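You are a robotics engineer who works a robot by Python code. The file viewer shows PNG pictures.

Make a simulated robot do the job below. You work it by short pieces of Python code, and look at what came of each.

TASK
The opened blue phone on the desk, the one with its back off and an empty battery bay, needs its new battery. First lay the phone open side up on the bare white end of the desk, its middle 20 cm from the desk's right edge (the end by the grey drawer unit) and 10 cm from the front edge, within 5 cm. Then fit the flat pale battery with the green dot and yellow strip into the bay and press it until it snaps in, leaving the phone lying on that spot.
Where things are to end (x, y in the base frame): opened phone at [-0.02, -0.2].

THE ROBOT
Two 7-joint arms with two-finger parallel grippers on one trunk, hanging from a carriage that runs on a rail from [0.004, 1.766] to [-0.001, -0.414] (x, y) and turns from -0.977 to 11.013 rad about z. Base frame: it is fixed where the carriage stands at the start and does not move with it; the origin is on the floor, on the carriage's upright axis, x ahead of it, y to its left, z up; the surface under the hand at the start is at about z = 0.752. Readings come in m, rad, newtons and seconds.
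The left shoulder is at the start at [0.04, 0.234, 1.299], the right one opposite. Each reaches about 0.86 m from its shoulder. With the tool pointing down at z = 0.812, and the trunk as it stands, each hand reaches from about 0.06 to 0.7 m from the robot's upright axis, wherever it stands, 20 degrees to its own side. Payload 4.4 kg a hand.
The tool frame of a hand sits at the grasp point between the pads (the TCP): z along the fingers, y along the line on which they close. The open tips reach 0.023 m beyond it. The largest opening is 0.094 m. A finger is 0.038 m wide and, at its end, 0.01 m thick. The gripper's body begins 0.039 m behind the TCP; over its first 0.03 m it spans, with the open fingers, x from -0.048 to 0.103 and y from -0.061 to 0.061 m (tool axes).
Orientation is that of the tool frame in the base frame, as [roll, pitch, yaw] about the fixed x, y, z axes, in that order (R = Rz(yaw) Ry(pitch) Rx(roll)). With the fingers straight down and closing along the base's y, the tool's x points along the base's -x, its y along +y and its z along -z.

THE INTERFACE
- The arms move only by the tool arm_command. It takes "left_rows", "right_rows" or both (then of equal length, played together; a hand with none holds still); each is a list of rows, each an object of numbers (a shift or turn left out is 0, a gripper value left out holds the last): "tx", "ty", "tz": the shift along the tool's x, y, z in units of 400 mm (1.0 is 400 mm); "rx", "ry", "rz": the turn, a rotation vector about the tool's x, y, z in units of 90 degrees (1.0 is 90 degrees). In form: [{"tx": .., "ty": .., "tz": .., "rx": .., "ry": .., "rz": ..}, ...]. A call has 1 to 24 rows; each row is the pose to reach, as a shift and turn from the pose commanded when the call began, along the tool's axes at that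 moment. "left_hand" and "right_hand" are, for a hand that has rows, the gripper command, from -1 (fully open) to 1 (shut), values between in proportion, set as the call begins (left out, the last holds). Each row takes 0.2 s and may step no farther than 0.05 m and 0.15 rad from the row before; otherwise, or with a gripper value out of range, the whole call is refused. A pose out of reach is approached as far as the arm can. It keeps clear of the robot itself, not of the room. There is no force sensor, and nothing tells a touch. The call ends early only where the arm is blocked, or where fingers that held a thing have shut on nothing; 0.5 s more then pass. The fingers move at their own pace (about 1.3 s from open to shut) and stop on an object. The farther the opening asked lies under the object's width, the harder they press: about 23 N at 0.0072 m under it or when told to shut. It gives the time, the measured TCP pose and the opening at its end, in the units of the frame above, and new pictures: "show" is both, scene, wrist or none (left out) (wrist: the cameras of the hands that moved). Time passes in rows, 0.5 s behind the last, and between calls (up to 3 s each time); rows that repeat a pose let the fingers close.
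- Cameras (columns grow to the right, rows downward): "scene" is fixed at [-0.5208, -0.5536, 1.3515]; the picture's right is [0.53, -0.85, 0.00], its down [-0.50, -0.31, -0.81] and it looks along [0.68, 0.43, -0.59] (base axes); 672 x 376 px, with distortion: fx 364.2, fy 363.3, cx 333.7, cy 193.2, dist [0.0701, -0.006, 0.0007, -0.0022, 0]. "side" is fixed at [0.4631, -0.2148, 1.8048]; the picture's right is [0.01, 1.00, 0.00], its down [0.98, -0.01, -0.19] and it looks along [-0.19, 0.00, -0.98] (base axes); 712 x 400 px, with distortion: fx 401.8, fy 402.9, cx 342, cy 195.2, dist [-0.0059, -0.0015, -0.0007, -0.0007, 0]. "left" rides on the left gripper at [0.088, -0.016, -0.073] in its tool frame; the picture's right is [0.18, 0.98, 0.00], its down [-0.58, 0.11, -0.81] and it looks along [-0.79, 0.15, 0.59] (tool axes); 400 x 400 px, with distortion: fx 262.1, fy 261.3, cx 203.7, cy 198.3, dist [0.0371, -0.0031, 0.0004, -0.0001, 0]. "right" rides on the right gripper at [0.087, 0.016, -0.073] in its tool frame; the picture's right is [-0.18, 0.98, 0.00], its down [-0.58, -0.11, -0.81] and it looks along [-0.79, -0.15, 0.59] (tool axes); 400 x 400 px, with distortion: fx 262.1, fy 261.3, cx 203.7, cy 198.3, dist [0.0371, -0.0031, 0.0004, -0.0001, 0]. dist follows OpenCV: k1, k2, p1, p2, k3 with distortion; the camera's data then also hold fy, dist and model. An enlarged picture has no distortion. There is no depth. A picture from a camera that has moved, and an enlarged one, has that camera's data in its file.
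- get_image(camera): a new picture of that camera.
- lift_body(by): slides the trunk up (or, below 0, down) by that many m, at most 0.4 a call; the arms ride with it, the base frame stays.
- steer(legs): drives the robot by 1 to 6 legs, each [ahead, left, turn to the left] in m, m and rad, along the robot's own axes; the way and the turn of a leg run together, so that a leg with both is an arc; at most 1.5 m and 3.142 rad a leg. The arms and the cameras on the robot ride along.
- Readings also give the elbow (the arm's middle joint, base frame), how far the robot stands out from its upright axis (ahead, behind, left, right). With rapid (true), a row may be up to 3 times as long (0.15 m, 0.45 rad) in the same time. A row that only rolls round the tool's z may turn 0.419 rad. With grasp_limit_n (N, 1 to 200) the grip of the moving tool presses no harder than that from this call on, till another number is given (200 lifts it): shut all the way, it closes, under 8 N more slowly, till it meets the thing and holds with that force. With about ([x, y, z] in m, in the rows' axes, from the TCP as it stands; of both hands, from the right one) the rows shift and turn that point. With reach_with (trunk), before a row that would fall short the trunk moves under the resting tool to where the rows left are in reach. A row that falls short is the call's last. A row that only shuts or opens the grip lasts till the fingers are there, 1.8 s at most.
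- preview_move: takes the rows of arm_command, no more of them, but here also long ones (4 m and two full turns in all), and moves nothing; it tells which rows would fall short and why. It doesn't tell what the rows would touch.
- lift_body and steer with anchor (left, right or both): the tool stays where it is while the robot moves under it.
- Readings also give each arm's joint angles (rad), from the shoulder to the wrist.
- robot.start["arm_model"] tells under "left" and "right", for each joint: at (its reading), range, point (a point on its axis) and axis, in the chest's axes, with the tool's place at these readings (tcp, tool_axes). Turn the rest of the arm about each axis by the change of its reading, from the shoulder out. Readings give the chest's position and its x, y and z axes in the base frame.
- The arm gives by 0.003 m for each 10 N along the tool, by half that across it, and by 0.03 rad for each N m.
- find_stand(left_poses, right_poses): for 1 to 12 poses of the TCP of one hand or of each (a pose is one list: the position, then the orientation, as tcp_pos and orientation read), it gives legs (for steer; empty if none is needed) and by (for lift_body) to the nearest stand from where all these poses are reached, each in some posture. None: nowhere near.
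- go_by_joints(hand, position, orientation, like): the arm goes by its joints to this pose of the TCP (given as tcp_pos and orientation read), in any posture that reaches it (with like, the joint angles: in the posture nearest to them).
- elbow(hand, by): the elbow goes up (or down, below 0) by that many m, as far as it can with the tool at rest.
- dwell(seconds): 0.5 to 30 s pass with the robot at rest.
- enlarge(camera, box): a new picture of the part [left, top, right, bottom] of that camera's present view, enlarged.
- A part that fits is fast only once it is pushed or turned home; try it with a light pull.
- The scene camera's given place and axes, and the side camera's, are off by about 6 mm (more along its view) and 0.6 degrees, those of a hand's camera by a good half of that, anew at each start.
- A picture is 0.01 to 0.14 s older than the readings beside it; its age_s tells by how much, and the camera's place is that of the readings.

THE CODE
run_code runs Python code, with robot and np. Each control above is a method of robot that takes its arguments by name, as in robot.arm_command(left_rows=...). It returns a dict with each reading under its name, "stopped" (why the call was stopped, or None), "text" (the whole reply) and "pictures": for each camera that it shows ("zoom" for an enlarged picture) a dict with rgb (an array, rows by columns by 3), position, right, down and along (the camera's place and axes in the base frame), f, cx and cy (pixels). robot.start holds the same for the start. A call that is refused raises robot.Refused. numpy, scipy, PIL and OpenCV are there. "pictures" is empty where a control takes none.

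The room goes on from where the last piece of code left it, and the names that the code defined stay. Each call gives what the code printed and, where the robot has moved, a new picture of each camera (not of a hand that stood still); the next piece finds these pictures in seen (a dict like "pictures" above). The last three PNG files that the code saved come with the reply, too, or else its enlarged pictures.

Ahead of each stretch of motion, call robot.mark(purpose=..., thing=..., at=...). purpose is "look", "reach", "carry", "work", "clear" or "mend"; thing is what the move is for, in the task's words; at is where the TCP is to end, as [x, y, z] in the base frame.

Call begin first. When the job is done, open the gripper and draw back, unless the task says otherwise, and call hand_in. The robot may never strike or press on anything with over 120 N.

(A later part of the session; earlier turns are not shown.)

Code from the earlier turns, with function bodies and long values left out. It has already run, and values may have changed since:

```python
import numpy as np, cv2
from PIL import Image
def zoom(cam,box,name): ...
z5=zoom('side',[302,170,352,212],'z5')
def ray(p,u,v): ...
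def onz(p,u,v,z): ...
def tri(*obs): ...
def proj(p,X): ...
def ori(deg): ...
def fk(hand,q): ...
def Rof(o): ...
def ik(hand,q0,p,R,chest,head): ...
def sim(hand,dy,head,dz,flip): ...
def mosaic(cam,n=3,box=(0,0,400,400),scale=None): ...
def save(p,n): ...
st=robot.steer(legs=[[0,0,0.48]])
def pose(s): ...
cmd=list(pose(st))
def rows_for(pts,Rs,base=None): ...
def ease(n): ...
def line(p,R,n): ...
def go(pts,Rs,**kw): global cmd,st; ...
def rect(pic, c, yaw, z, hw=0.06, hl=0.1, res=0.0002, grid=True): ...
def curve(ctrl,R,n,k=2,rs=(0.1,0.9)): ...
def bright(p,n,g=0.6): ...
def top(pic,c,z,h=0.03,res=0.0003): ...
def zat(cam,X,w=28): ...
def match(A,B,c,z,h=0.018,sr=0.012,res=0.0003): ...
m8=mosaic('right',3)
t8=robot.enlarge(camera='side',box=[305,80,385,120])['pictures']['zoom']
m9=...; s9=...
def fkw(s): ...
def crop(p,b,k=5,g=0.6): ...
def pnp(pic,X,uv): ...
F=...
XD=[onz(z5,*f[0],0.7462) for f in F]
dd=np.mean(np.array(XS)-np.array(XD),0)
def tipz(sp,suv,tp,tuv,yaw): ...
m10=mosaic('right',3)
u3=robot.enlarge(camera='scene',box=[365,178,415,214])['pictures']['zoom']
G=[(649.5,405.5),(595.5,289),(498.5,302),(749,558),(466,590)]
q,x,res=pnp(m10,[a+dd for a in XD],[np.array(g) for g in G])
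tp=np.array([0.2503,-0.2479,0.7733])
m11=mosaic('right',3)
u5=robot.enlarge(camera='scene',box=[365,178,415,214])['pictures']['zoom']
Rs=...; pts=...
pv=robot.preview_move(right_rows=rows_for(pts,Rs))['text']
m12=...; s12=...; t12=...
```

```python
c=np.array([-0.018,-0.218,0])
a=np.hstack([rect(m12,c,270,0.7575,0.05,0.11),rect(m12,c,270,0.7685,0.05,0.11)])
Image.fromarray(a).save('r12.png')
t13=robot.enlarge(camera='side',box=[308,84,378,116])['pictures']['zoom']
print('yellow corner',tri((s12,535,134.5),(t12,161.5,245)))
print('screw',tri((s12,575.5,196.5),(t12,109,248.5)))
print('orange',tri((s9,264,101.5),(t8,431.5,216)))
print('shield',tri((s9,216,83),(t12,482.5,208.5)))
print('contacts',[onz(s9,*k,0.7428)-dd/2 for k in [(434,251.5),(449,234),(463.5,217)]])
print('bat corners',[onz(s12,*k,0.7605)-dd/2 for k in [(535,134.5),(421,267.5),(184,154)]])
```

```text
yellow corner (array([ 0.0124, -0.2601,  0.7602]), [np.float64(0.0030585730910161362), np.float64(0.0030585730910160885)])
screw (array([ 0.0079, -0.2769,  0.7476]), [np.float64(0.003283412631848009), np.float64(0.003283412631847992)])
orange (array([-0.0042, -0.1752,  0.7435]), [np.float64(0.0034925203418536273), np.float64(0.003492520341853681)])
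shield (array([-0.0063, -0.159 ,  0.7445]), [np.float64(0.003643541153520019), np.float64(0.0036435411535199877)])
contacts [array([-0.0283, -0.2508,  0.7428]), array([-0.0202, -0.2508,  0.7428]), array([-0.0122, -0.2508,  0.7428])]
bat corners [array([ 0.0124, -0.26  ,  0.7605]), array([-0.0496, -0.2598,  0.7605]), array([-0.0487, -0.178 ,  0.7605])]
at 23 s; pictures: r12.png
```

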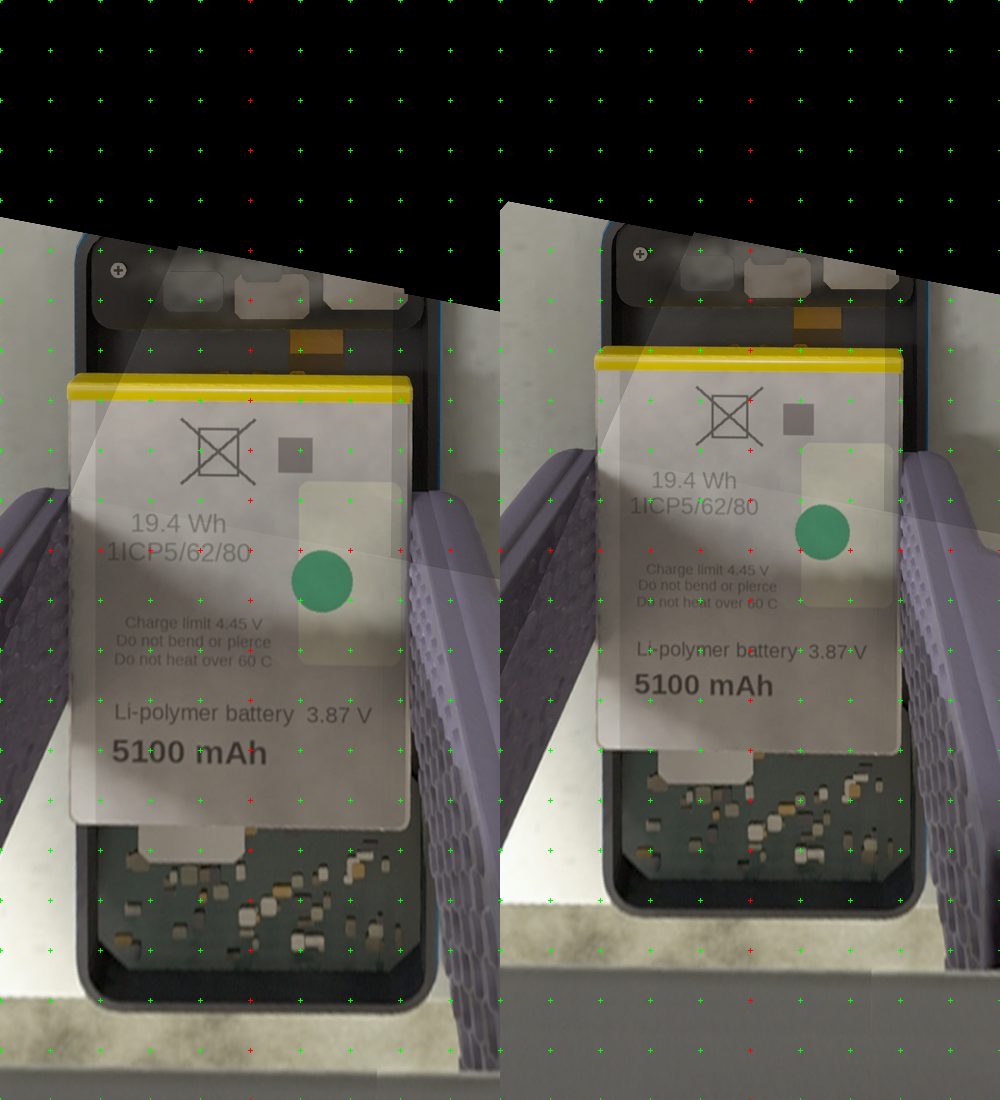

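```python
go(*line([-0.0195,-0.2161,0.7803],cmd[1],3))
m13=mosaic('right',3);m13['st']=st
s13=robot.enlarge(camera='scene',box=[280,228,365,276])['pictures']['zoom'];bright(s13,'s13')
t13=robot.enlarge(camera='side',box=[305,80,385,120])['pictures']['zoom'];bright(t13,'t13')
print(fkw(st),m13['position'])
Image.fromarray(rect(m13,cmd[0],270,0.759,0.05,0.08,0.00015)).save('r13.png')
```

```text
cmd [-0.0195 -0.2161  0.7803] tcp [-0.0189, -0.2173, 0.7823] [3.138, -0.003, -1.573] w 0.0611 q [-0.712, 0.792, -1.222, 2.143, -0.468, -1.239, 0.391] chest [-0.0003, 0.0002, 1.2989]
[-0.0201 -0.217   0.7827] [-0.0344 -0.3043  0.8533]
at 24 s; pictures: scene, right, side, s13.png, t13.png, r13.png
```

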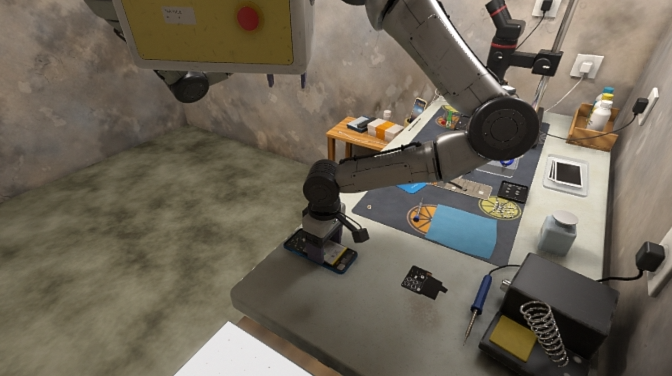

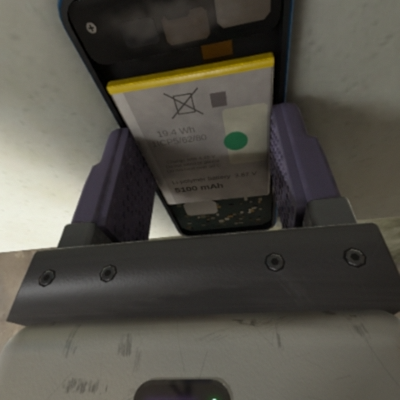

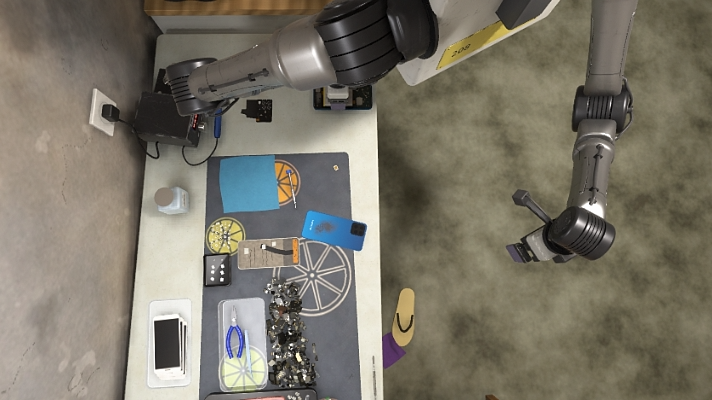

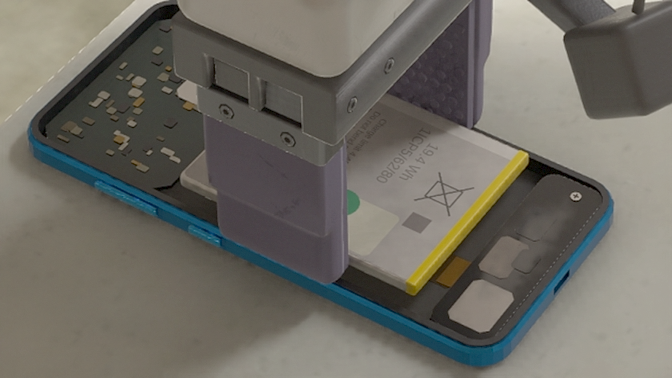

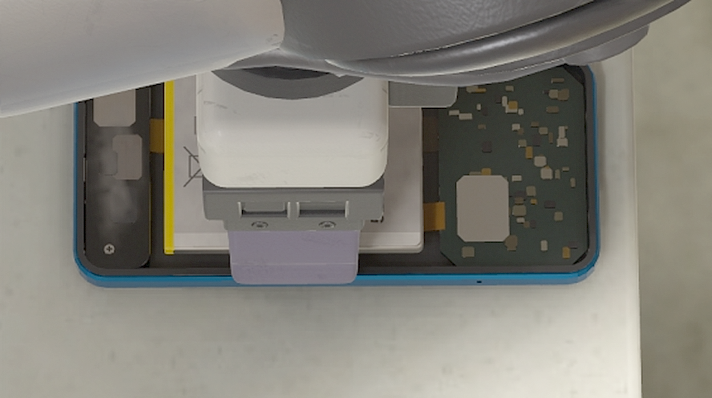

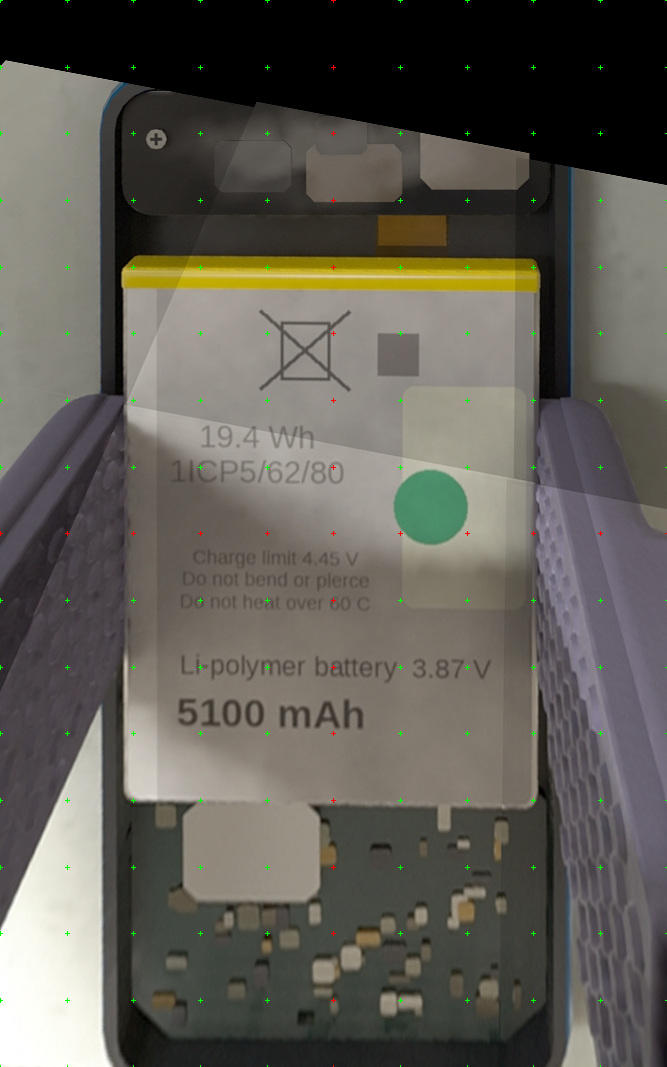

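```python
print('yellow corner',tri((s13,528.5,154),(t13,165,247.5)))
k1=robot.enlarge(camera='scene',box=[318,238,362,276])['pictures']['zoom']
Image.fromarray(crop(k1,(100,0,600,378),2,0.5)).save('k1.png')
Image.fromarray(crop(t13,(60,190,380,310),4,0.5)).save('k2.png')
bright({'rgb':m13['rgb'][:720,150:950]},'k3',0.5)
```

```text
yellow corner (array([ 0.0103, -0.2593,  0.7535]), [np.float64(0.003084241298528933), np.float64(0.003084241298528883)])
at 24 s; pictures: k1.png, k2.png, k3.png
```

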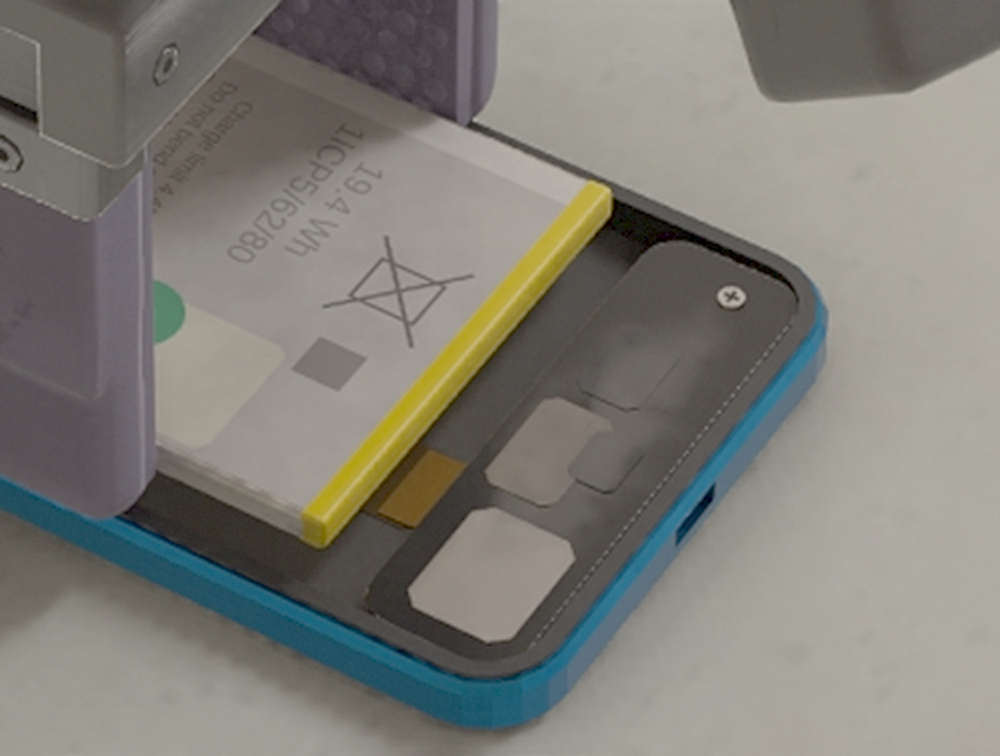

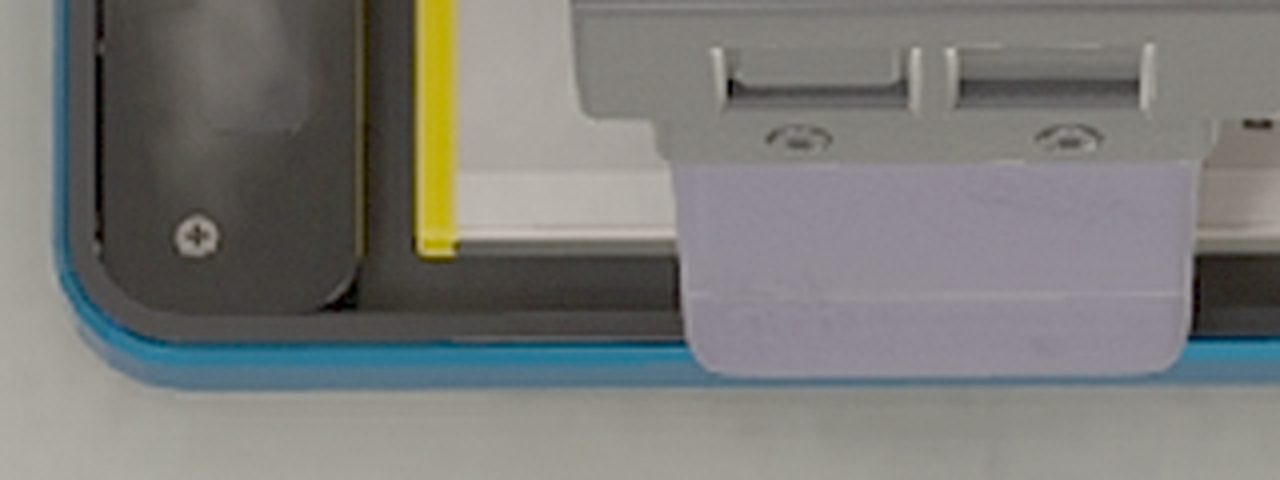

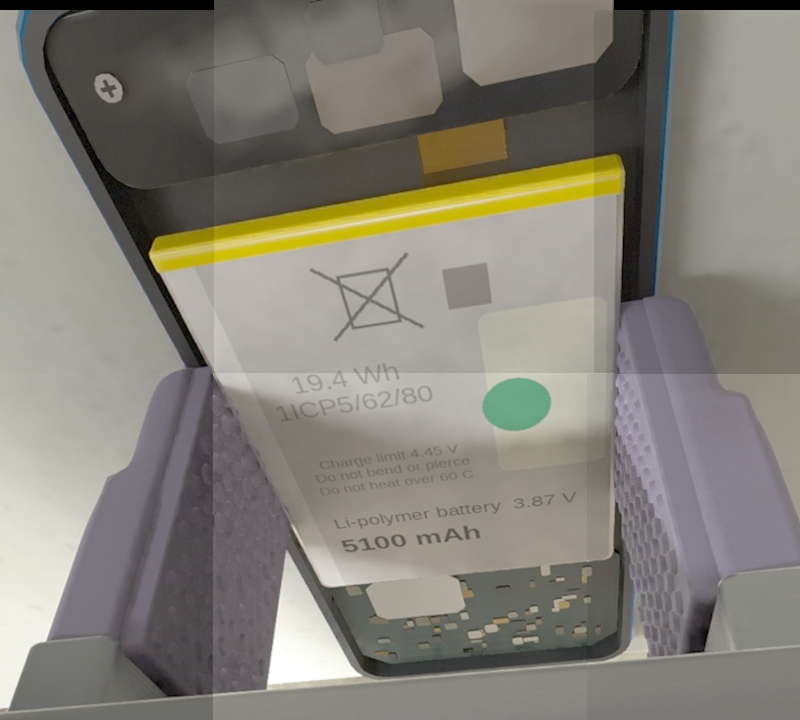

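```python
go([np.array([-0.0193,-0.216,0.779])],[cmd[1]])
s14a=robot.enlarge(camera='scene',box=[280,228,365,276])['pictures']['zoom']
go([cmd[0]],[cmd[1]],right_hand=1-2*0.068/0.094)
m14=mosaic('right',3);m14['st']=st
s14=robot.enlarge(camera='scene',box=[280,228,365,276])['pictures']['zoom'];bright({'rgb':np.vstack([s14a['rgb'],s14['rgb']])},'s14')
t14=robot.enlarge(camera='side',box=[305,80,385,120])['pictures']['zoom'];bright(t14,'t14')
bright({'rgb':m14['rgb'][:720,150:950]},'m14',0.5)
```

```text
cmd [-0.0193 -0.216   0.779 ] tcp [-0.0202, -0.2168, 0.7805] [3.138, -0.003, -1.573] w 0.0611 q [-0.71, 0.789, -1.222, 2.136, -0.468, -1.236, 0.391] chest [-0.0003, 0.0002, 1.2989]
cmd [-0.0193 -0.216   0.779 ] tcp [-0.0203, -0.2168, 0.7805] [3.138, -0.003, -1.573] w 0.0682 q [-0.71, 0.789, -1.222, 2.136, -0.468, -1.236, 0.393] chest [-0.0003, 0.0002, 1.2989]
at 26 s; pictures: scene, right, side, s14.png, t14.png, m14.png
```

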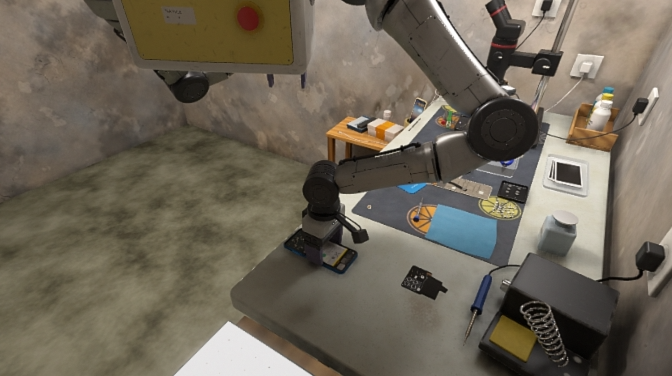

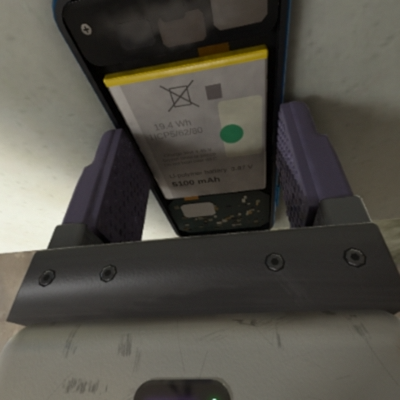

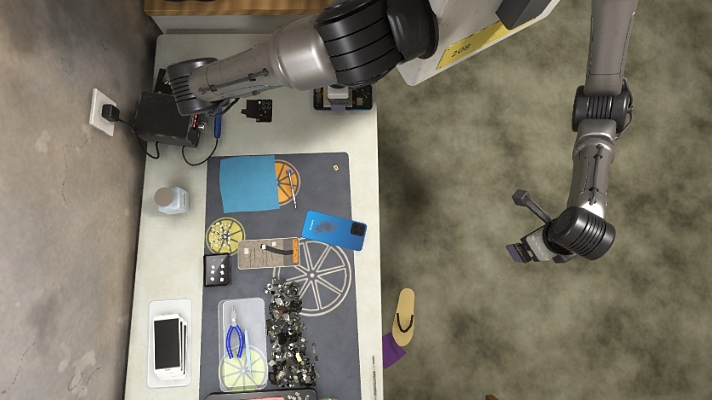

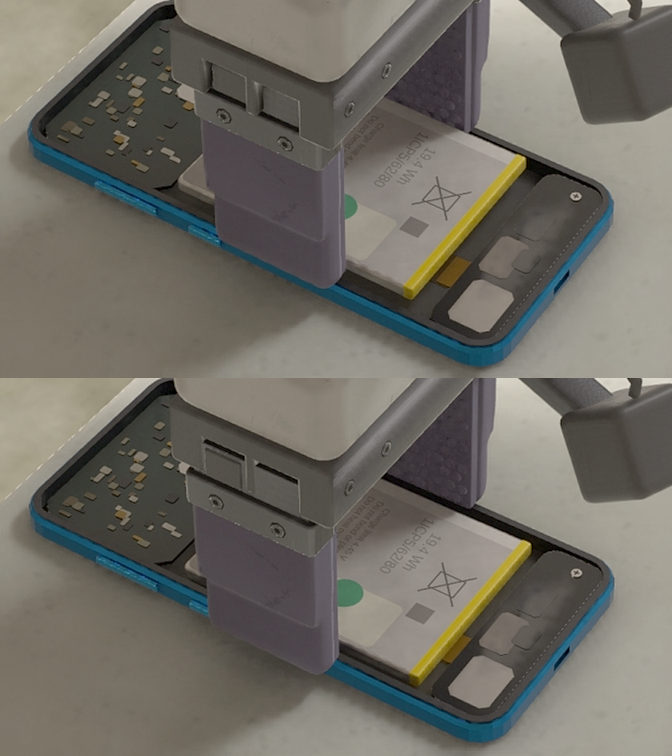

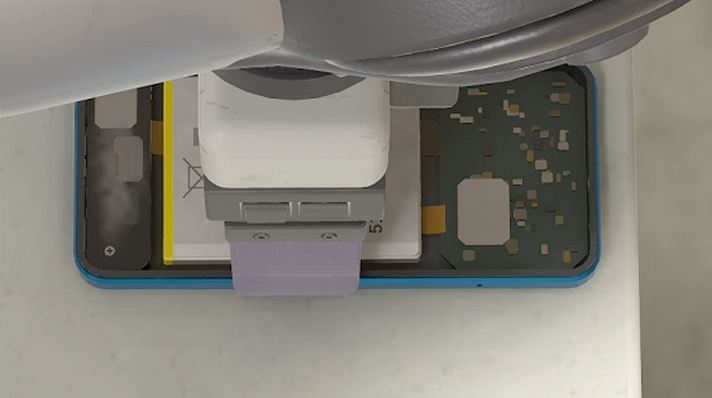

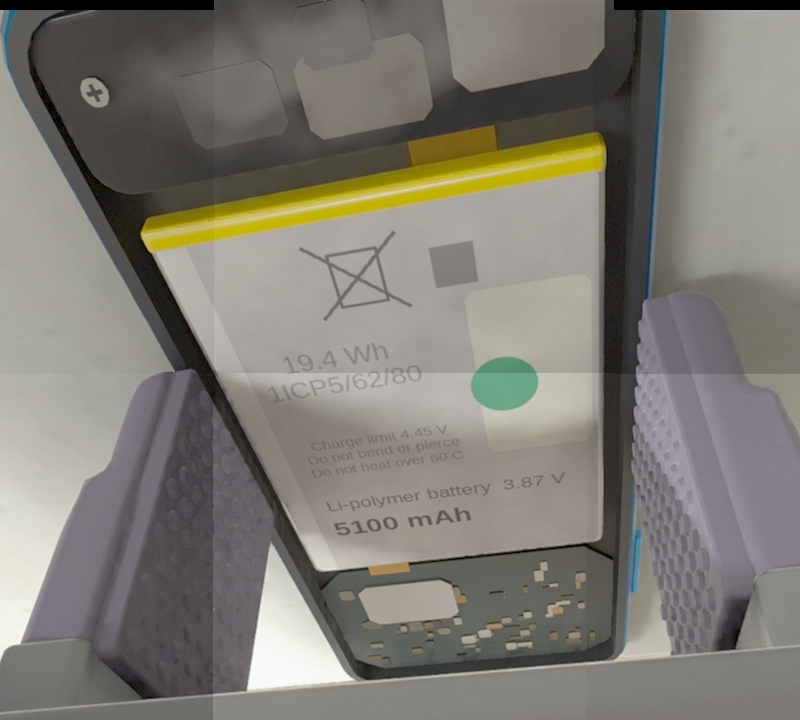

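```python
print('yellow corner',tri((s14,531.5,165),(t14,163.5,258.5)))
print('screw',tri((s14,576.5,195),(t14,109.5,251)))
print('screw hand',onz(m14,244,92.5,0.756), m14['position'])
G14=[(654.5,383.5),(603.5,264.5),(508,276.5),(752,541),(464,571)]
G13=[(667,404),(617,286),(519.5,298),(761,558.5),(475,587)]
for g in (G13,G14):
    q,x,res=pnp(m11,[a+dd for a in XD],[np.array(k) for k in g])
    Rq=np.array([q['right'],q['down'],q['along']]);Rm=np.array([m14['right'],m14['down'],m14['along']])
    cs=[onz(z5,*k,0.7462)+dd for k in [(196,113),(476,75),(507,286),(223,327)]]
    print(np.array([Rm.T@Rq@(c-q['position'])+m14['position'] for c in cs]),np.abs(res).max())
Image.fromarray(rect(m14,cmd[0],270,0.755,0.05,0.1,0.0002)).save('r14.png')
k1=robot.enlarge(camera='scene',box=[318,238,362,276])['pictures']['zoom']
Image.fromarray(crop(k1,(100,0,600,378),2,0.5)).save('k1.png')
```

```text
yellow corner (array([ 0.0116, -0.2598,  0.7482]), [np.float64(0.00324219944883999), np.float64(0.0032421994488400366)])
screw (array([ 0.0087, -0.2768,  0.7475]), [np.float64(0.0032636123589025587), np.float64(0.003263612358902564)])
screw hand [ 0.0086 -0.2739  0.756 ] [-0.0359 -0.3038  0.8526]
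[[-0.0515 -0.2549  0.7587]
 [-0.051  -0.1745  0.7589]
 [ 0.0106 -0.1745  0.7575]
 [ 0.0108 -0.2553  0.7572]] 3.013482228415171
[[-0.0501 -0.2571  0.7565]
 [-0.0493 -0.1767  0.7558]
 [ 0.0123 -0.177   0.7547]
 [ 0.0121 -0.2578  0.7553]] 2.9042811013322307
at 26 s; pictures: r14.png, k1.png
```

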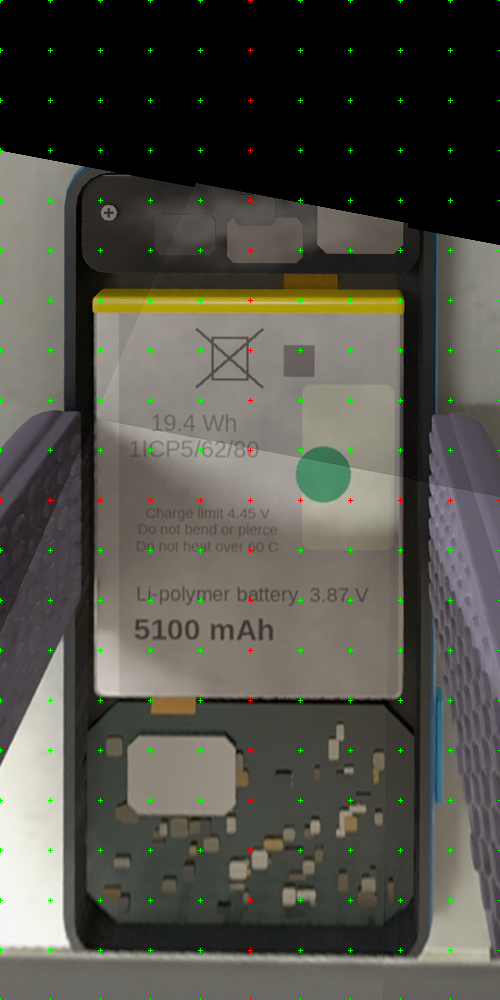

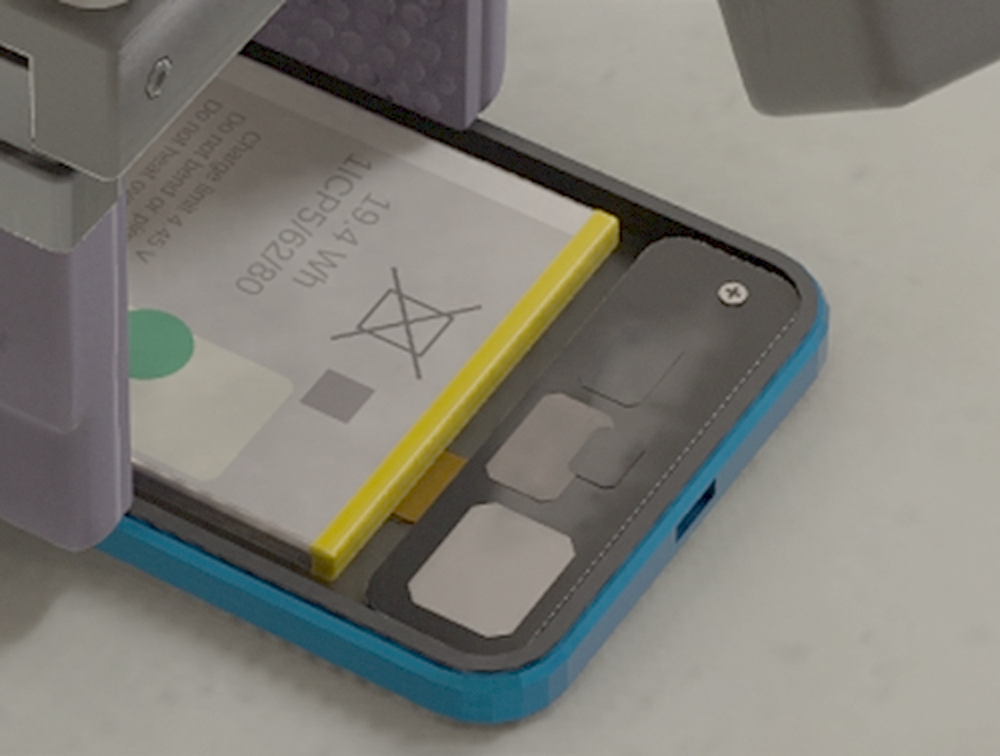

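```python
robot.mark(purpose='work',thing='flat pale battery',at=[-0.0185,-0.2165,0.772])
R=cmd[1]
go([np.array([-0.019,-0.2162,0.786])],[R])
go([np.array([-0.0185,-0.2165,z]) for z in (0.788,0.789,0.789,0.788,0.786,0.783)],[R]*6,right_hand=1)
def snap(tag):
    d={}
    d['k']=robot.enlarge(camera='scene',box=[318,238,362,276])['pictures']['zoom']
    d['s']=robot.enlarge(camera='scene',box=[280,228,365,276])['pictures']['zoom']
    d['t']=robot.enlarge(camera='side',box=[305,80,385,120])['pictures']['zoom']
    d['m']=mosaic('right',3);d['st']=st
    SN[tag]=d;return d
SN={}
a=snap('pre')
go([np.array([-0.0185,-0.2165,z]) for z in (0.7805,0.778,0.776,0.774,0.772)],[R]*5)
b=snap('p1')
bright({'rgb':np.vstack([a['k']['rgb'],b['k']['rgb']])},'pk',0.5)
bright({'rgb':np.vstack([a['s']['rgb'],b['s']['rgb']])},'ps',0.5)
bright({'rgb':np.hstack([a['m']['rgb'][:720,150:900],b['m']['rgb'][:720,150:900]])},'pm',0.5)
```

```text
cmd [-0.019  -0.2162  0.786 ] tcp [-0.0217, -0.2161, 0.7869] [3.138, -0.001, -1.573] w 0.0682 q [-0.719, 0.794, -1.223, 2.155, -0.473, -1.248, 0.389] chest [-0.0003, 0.0002, 1.2989]
cmd [-0.0185 -0.2165  0.783 ] tcp [-0.0189, -0.2179, 0.7832] [3.138, -0.003, -1.571] w 0.0002 q [-0.716, 0.794, -1.22, 2.147, -0.469, -1.239, 0.391] chest [-0.0002, 0.0002, 1.2989]
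cmd [-0.0185 -0.2165  0.772 ] tcp [-0.0182, -0.2186, 0.7792] [3.138, -0.001, -1.573] w 0.0002 q [-0.71, 0.789, -1.216, 2.133, -0.466, -1.229, 0.391] chest [-0.0001, -0.0003, 1.2992]
at 29 s; pictures: scene, right, side, pk.png, ps.png, pm.png
```

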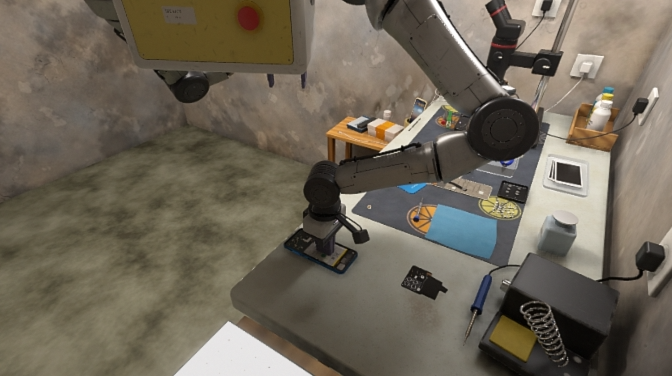

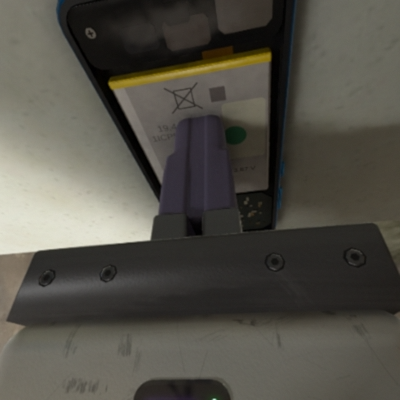

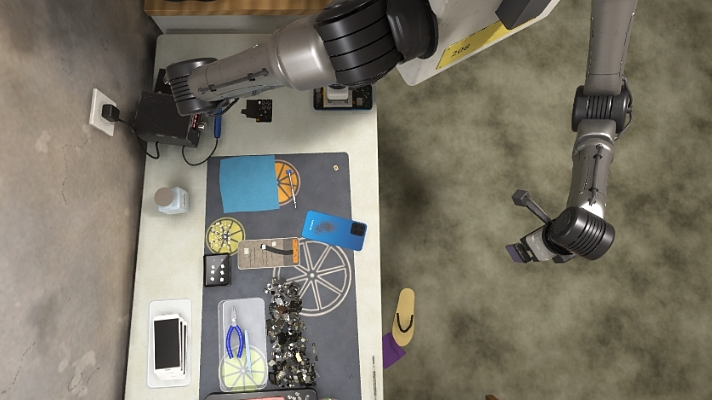

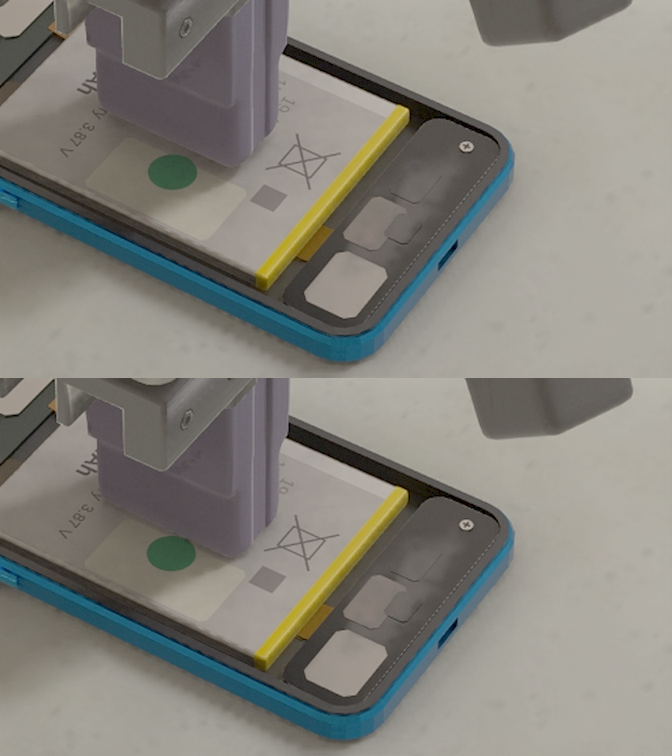

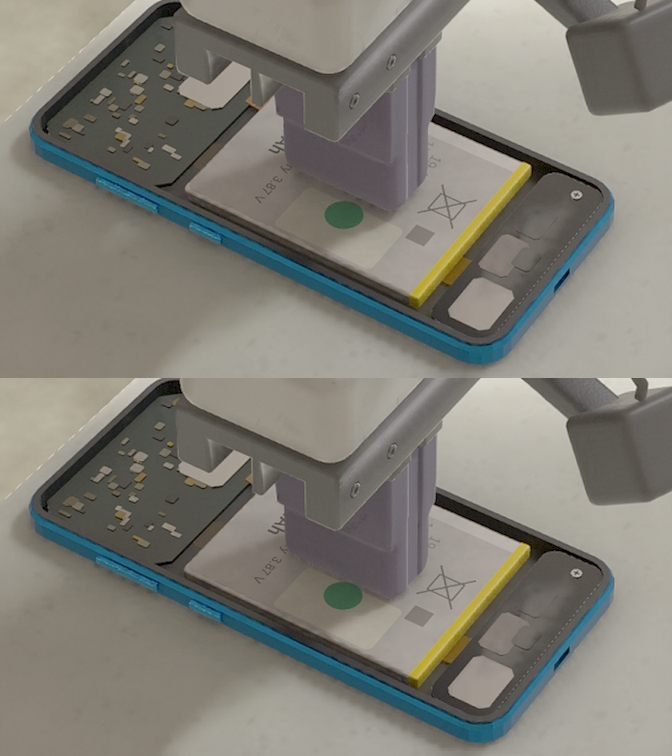

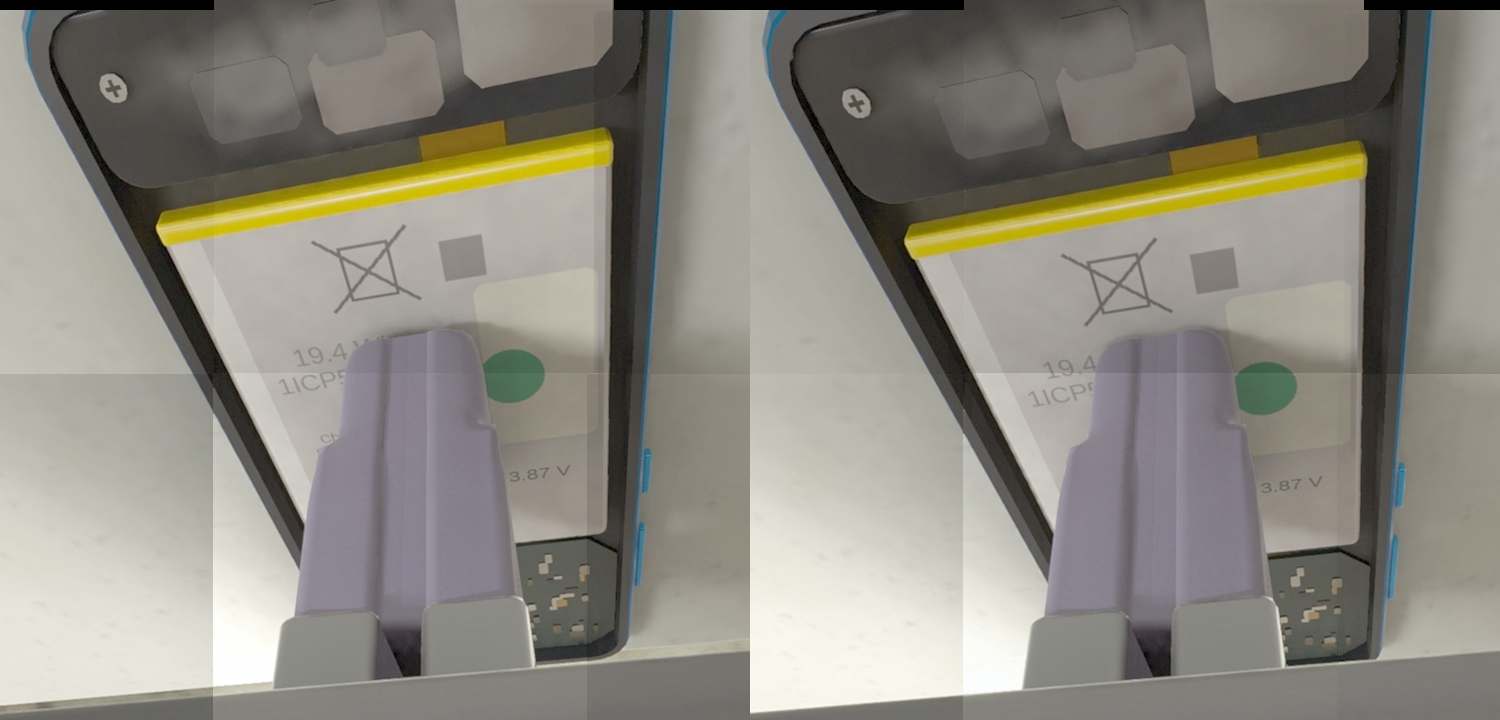

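```python
def shift(A,B,box):
    g=lambda p:np.log(p['rgb'].astype('f4')+20)
    a,b=g(A),g(B);l,t,r,bt=box
    a=cv2.GaussianBlur(a,(0,0),0.8)-cv2.GaussianBlur(a,(0,0),4);b=cv2.GaussianBlur(b,(0,0),0.8)-cv2.GaussianBlur(b,(0,0),4)
    m=cv2.matchTemplate(b[t-12:bt+12,l-12:r+12],a[t:bt,l:r],cv2.TM_CCOEFF_NORMED);i,j=np.unravel_index(m.argmax(),m.shape)
    f=lambda x,y,z:0.5*(x-z)/(x-2*y+z)
    return np.array([j-12+f(m[i,j-1],m[i,j],m[i,j+1]),i-12+f(m[i-1,j],m[i,j],m[i+1,j])])
def move3(a,b):
    for nm,kb,ku,tb,tu in [('battery',(245,135,345,215),(409,111),(158,238,190,267),(163.5,258.5)),('phone',(452,132,482,162),(466.5,146.5),(99,240,121,262),(109.5,251))]:
        dk=shift(a['k'],b['k'],kb if nm=='phone' else (278,140,345,195));dt=shift(a['t'],b['t'],tb)
        X0=tri((a['k'],*ku),(a['t'],*tu))[0];X1=tri((b['k'],*(ku+dk)),(b['t'],*(tu+dt)))[0]
        print(nm,dk,dt,'mm',(X1-X0)*1000,X1)
    print('far end',shift(a['s'],b['s'],(245,170,280,208)),'square',shift(a['s'],b['s'],(402,220,438,250)))
move3(SN['pre'],SN['p1'])
bright({'rgb':np.vstack([a['t']['rgb'],b['t']['rgb']])},'pt',0.5)
print('floor (flex/board junction)',tri((s9,213,148),(t13,437,152)),'lower orange',tri((s9,455,256),(t12,161.5+9,152)))
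```

```text
battery [-1.2284  3.3487] [1.2274 1.1822] mm [-0.0819  0.2977 -1.1645] [ 0.0113 -0.2595  0.7464]
phone [-0.1198  0.2611] [ 0.0249 -0.0131] mm [-0.0322  0.0072 -0.0617] [ 0.0086 -0.2767  0.7474]
far end [-0.7839  2.6335] square [-1.0699  2.7204]
floor (flex/board junction) (array([-0.027 , -0.1728,  0.7414]), [np.float64(0.0038536771780574067), np.float64(0.003853677178057294)]) lower orange (array([-0.0268, -0.2575,  0.7427]), [np.float64(0.003614851435549317), np.float64(0.0036148514355493714)])
at 29 s; pictures: pt.png
```

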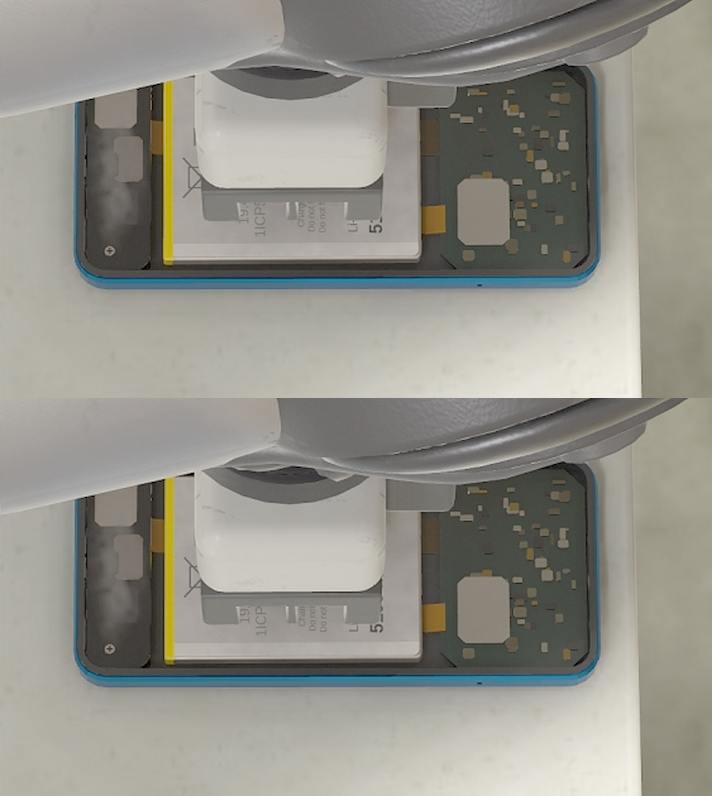

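```python
go([np.array([-0.0185,-0.2165,z]) for z in (0.7707,0.7695)],[R]*2)
c=snap('p2');move3(SN['pre'],c)
```

```text
cmd [-0.0185 -0.2165  0.7695] tcp [-0.0183, -0.2186, 0.7791] [3.139, -0.001, -1.573] w 0.0002 q [-0.712, 0.785, -1.216, 2.131, -0.468, -1.23, 0.391] chest [0.0002, -0.0011, 1.2995]
battery [-1.6176  3.729 ] [1.2828 1.0565] mm [-0.1648  0.3296 -1.2407] [ 0.0112 -0.2595  0.7464]
phone [-0.2981  0.463 ] [ 0.0694 -0.0892] mm [-0.0757  0.023  -0.0995] [ 0.0086 -0.2767  0.7474]
far end [-0.9737  2.8064] square [-1.1853  2.8683]
at 30 s; pictures: scene, side, 300_zoom.png, 301_zoom.png, 302_zoom.png
```

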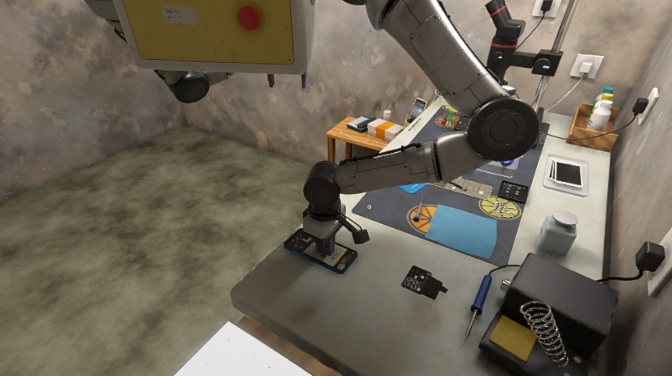

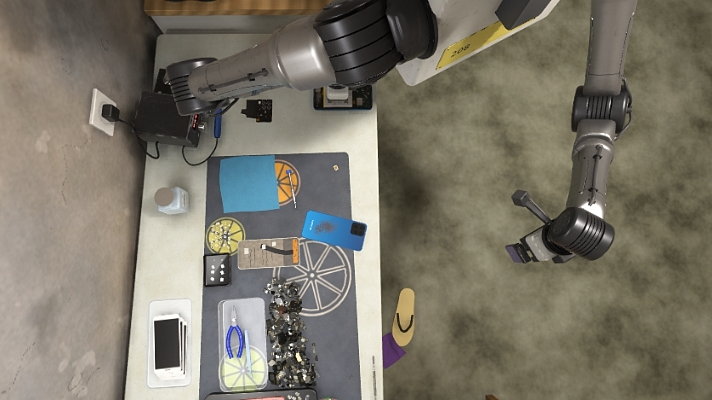

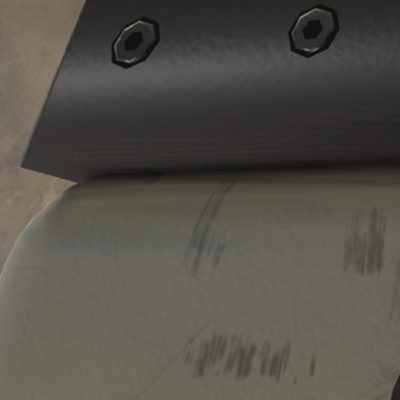

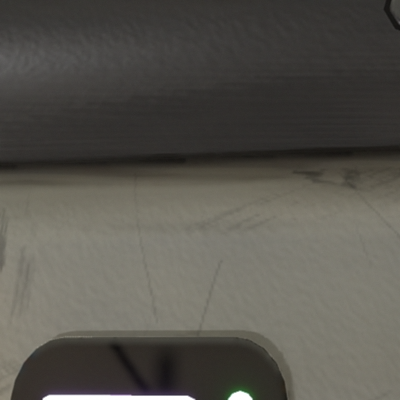

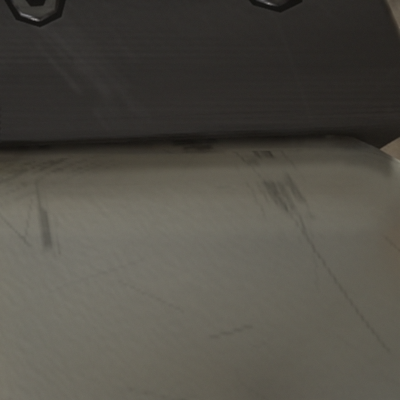

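```python
robot.mark(purpose='clear',thing='flat pale battery',at=[-0.0185,-0.2165,0.80])
go(*line([-0.0185,-0.2165,0.80],R,3))
d=snap('off');move3(SN['pre'],d)
bright({'rgb':np.vstack([SN['pre']['k']['rgb'],d['k']['rgb']])},'pk',0.5)
bright({'rgb':np.vstack([SN['pre']['t']['rgb'],d['t']['rgb']])},'pt',0.5)
bright({'rgb':d['m']['rgb'][:720,150:900]},'pm',0.5)
```

```text
cmd [-0.0185 -0.2165  0.8   ] tcp [-0.0197, -0.2177, 0.7986] [3.138, -0.001, -1.571] w 0.0002 q [-0.719, 0.81, -1.239, 2.192, -0.482, -1.274, 0.396] chest [0.0006, -0.0004, 1.2991]
battery [-1.907   3.2931] [1.6826 0.8154] mm [-0.1842  0.433  -1.1295] [ 0.0112 -0.2594  0.7465]
phone [-0.6832  0.126 ] [ 0.3163 -0.5136] mm [-0.1533  0.0983  0.0382] [ 0.0085 -0.2766  0.7475]
far end [-1.2512  2.6485] square [-1.5943  2.6575]
at 31 s; pictures: scene, right, side, pk.png, pt.png, pm.png
```

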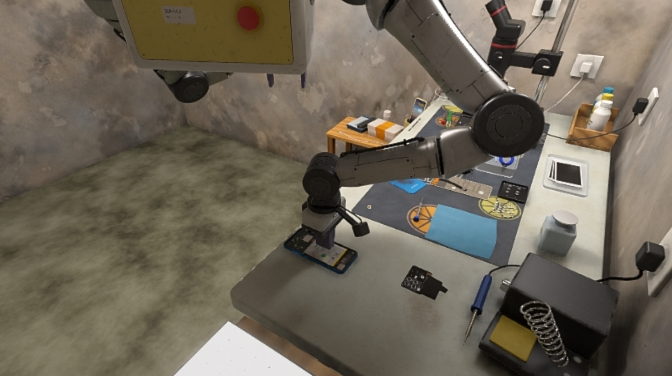

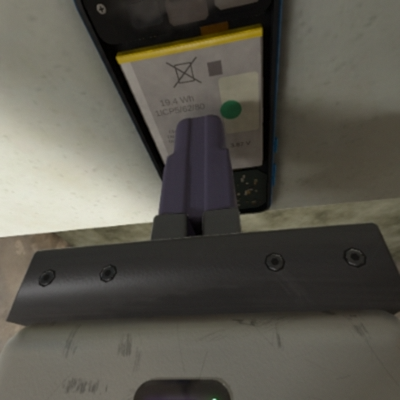

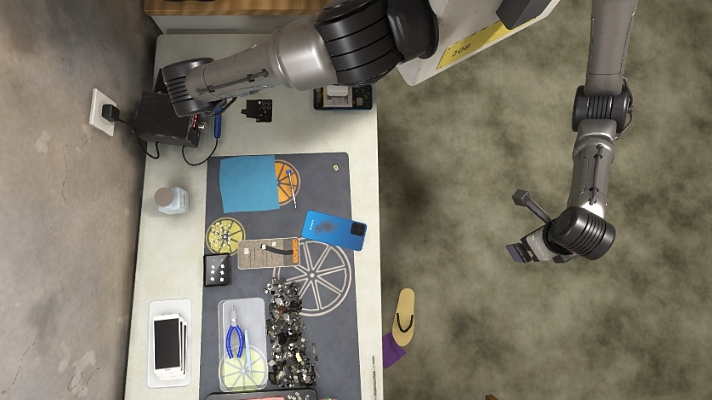

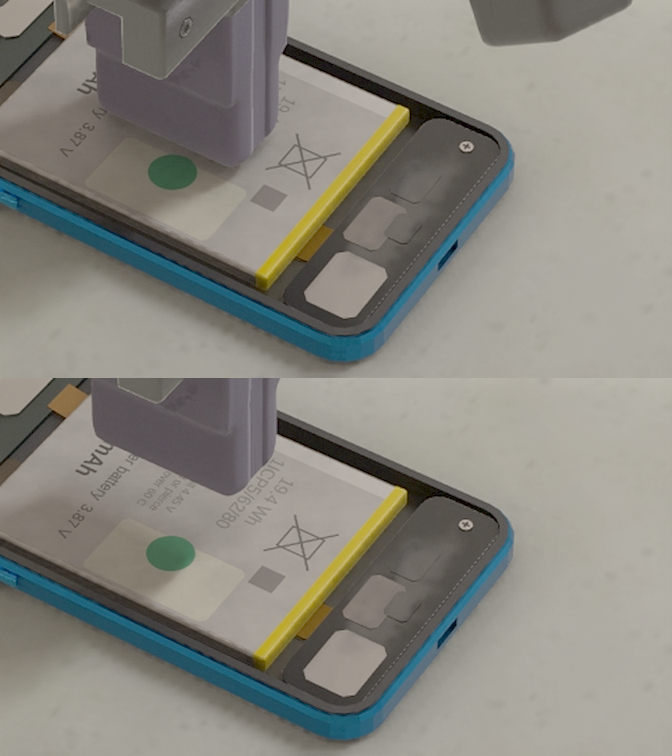

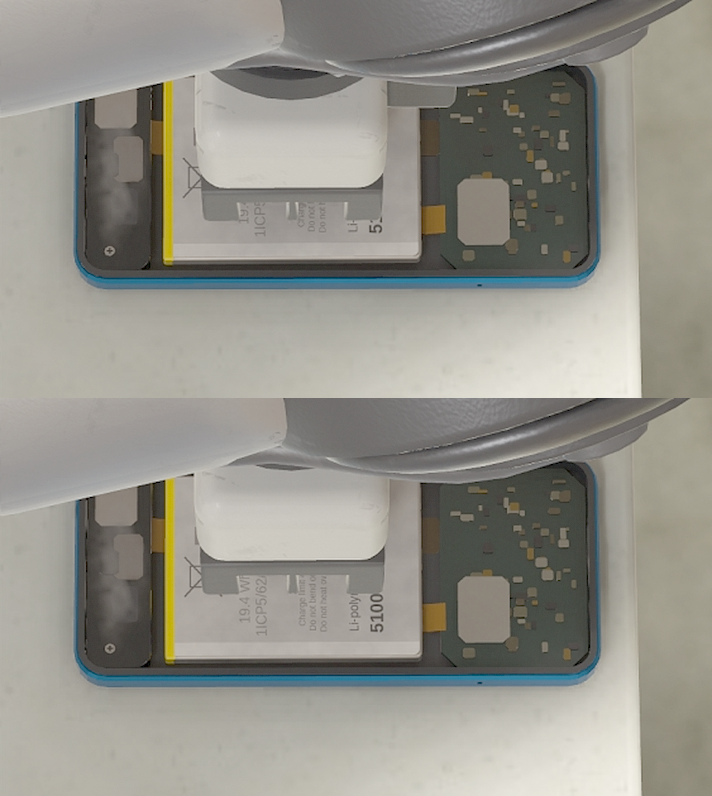

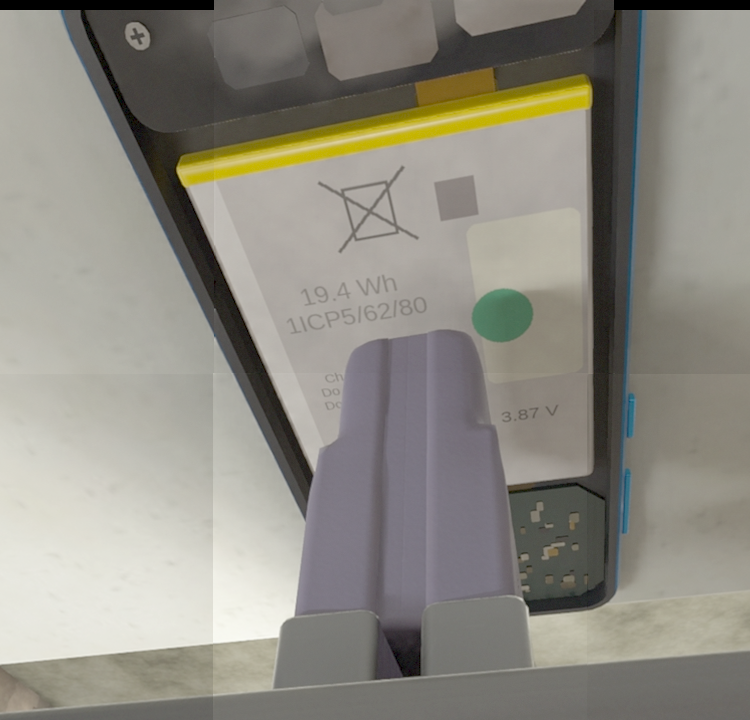

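```python
tp=[-0.03,-0.25,0.89]
pts,Rs=line(tp,R,7)
pv=robot.preview_move(right_rows=rows_for(pts,Rs))['text'];print(pv)
if 'every row' in pv:
    robot.mark(purpose='clear',thing='opened blue phone',at=tp)
    go(pts,Rs,right_hand=-1)
    e=snap('end');move3(SN['pre'],e);bright(e['s'],'es',0.6)
    f1=zoom('side',[200,0,420,170],'f1')
    f2=zoom('scene',[335,95,545,265],'f2')
    print('phone ends (side cam)',onz(e['t'],74.5,165,0.757),onz(e['t'],600,165,0.757),'front edge',onz(e['t'],636,165,0.75))
    print('contacts row (hand cam)',onz(m8,555,290,0.752))
```

```text
every row is in reach
cmd [-0.03 -0.25  0.89] tcp [-0.0305, -0.2517, 0.8894] [3.136, -0.001, -1.573] w 0.0938 q [-0.894, 0.948, -1.286, 2.416, -0.66, -1.37, 0.443] chest [0.0006, -0.0004, 1.2991]
battery [-1.9059  3.2925] [1.7027 0.8089] mm [-0.1849  0.4363 -1.1295] [ 0.0112 -0.2594  0.7465]
phone [-0.6887  0.1217] [ 0.3337 -0.5159] mm [-0.1532  0.102   0.0381] [ 0.0085 -0.2766  0.7475]
far end [-1.2355  2.6539] square [-1.5787  2.6483]
{'position': array([ 0.4631, -0.2148,  1.8048]), 'right': array([0.0089, 1.    , 0.    ]), 'down': array([ 0.9827, -0.0087, -0.1851]), 'along': array([-0.1851,  0.0016, -0.9827]), 'f': 941.2, 'cx': 430.8, 'cy': 456.3, 'age_s': 0.046, 'rgb': (398, 712, 3)}
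{'position': array([-0.5208, -0.5536,  1.3515]), 'right': array([ 0.5326, -0.8464,  0.    ]), 'down': array([-0.4985, -0.3137, -0.8082]), 'along': array([ 0.684 ,  0.4305, -0.5889]), 'f': 809.9, 'cx': 103.7, 'cy': 217.8, 'age_s': 0.028, 'rgb': (378, 672, 3)}
phone ends (side cam) [-0.0145 -0.2902  0.757 ] [-0.0131 -0.1259  0.757 ] front edge [-0.0161 -0.1139  0.75  ]
contacts row (hand cam) [-0.0202 -0.2486  0.752 ]
at 33 s; pictures: scene, right, side, es.png, f1.png, f2.png
```

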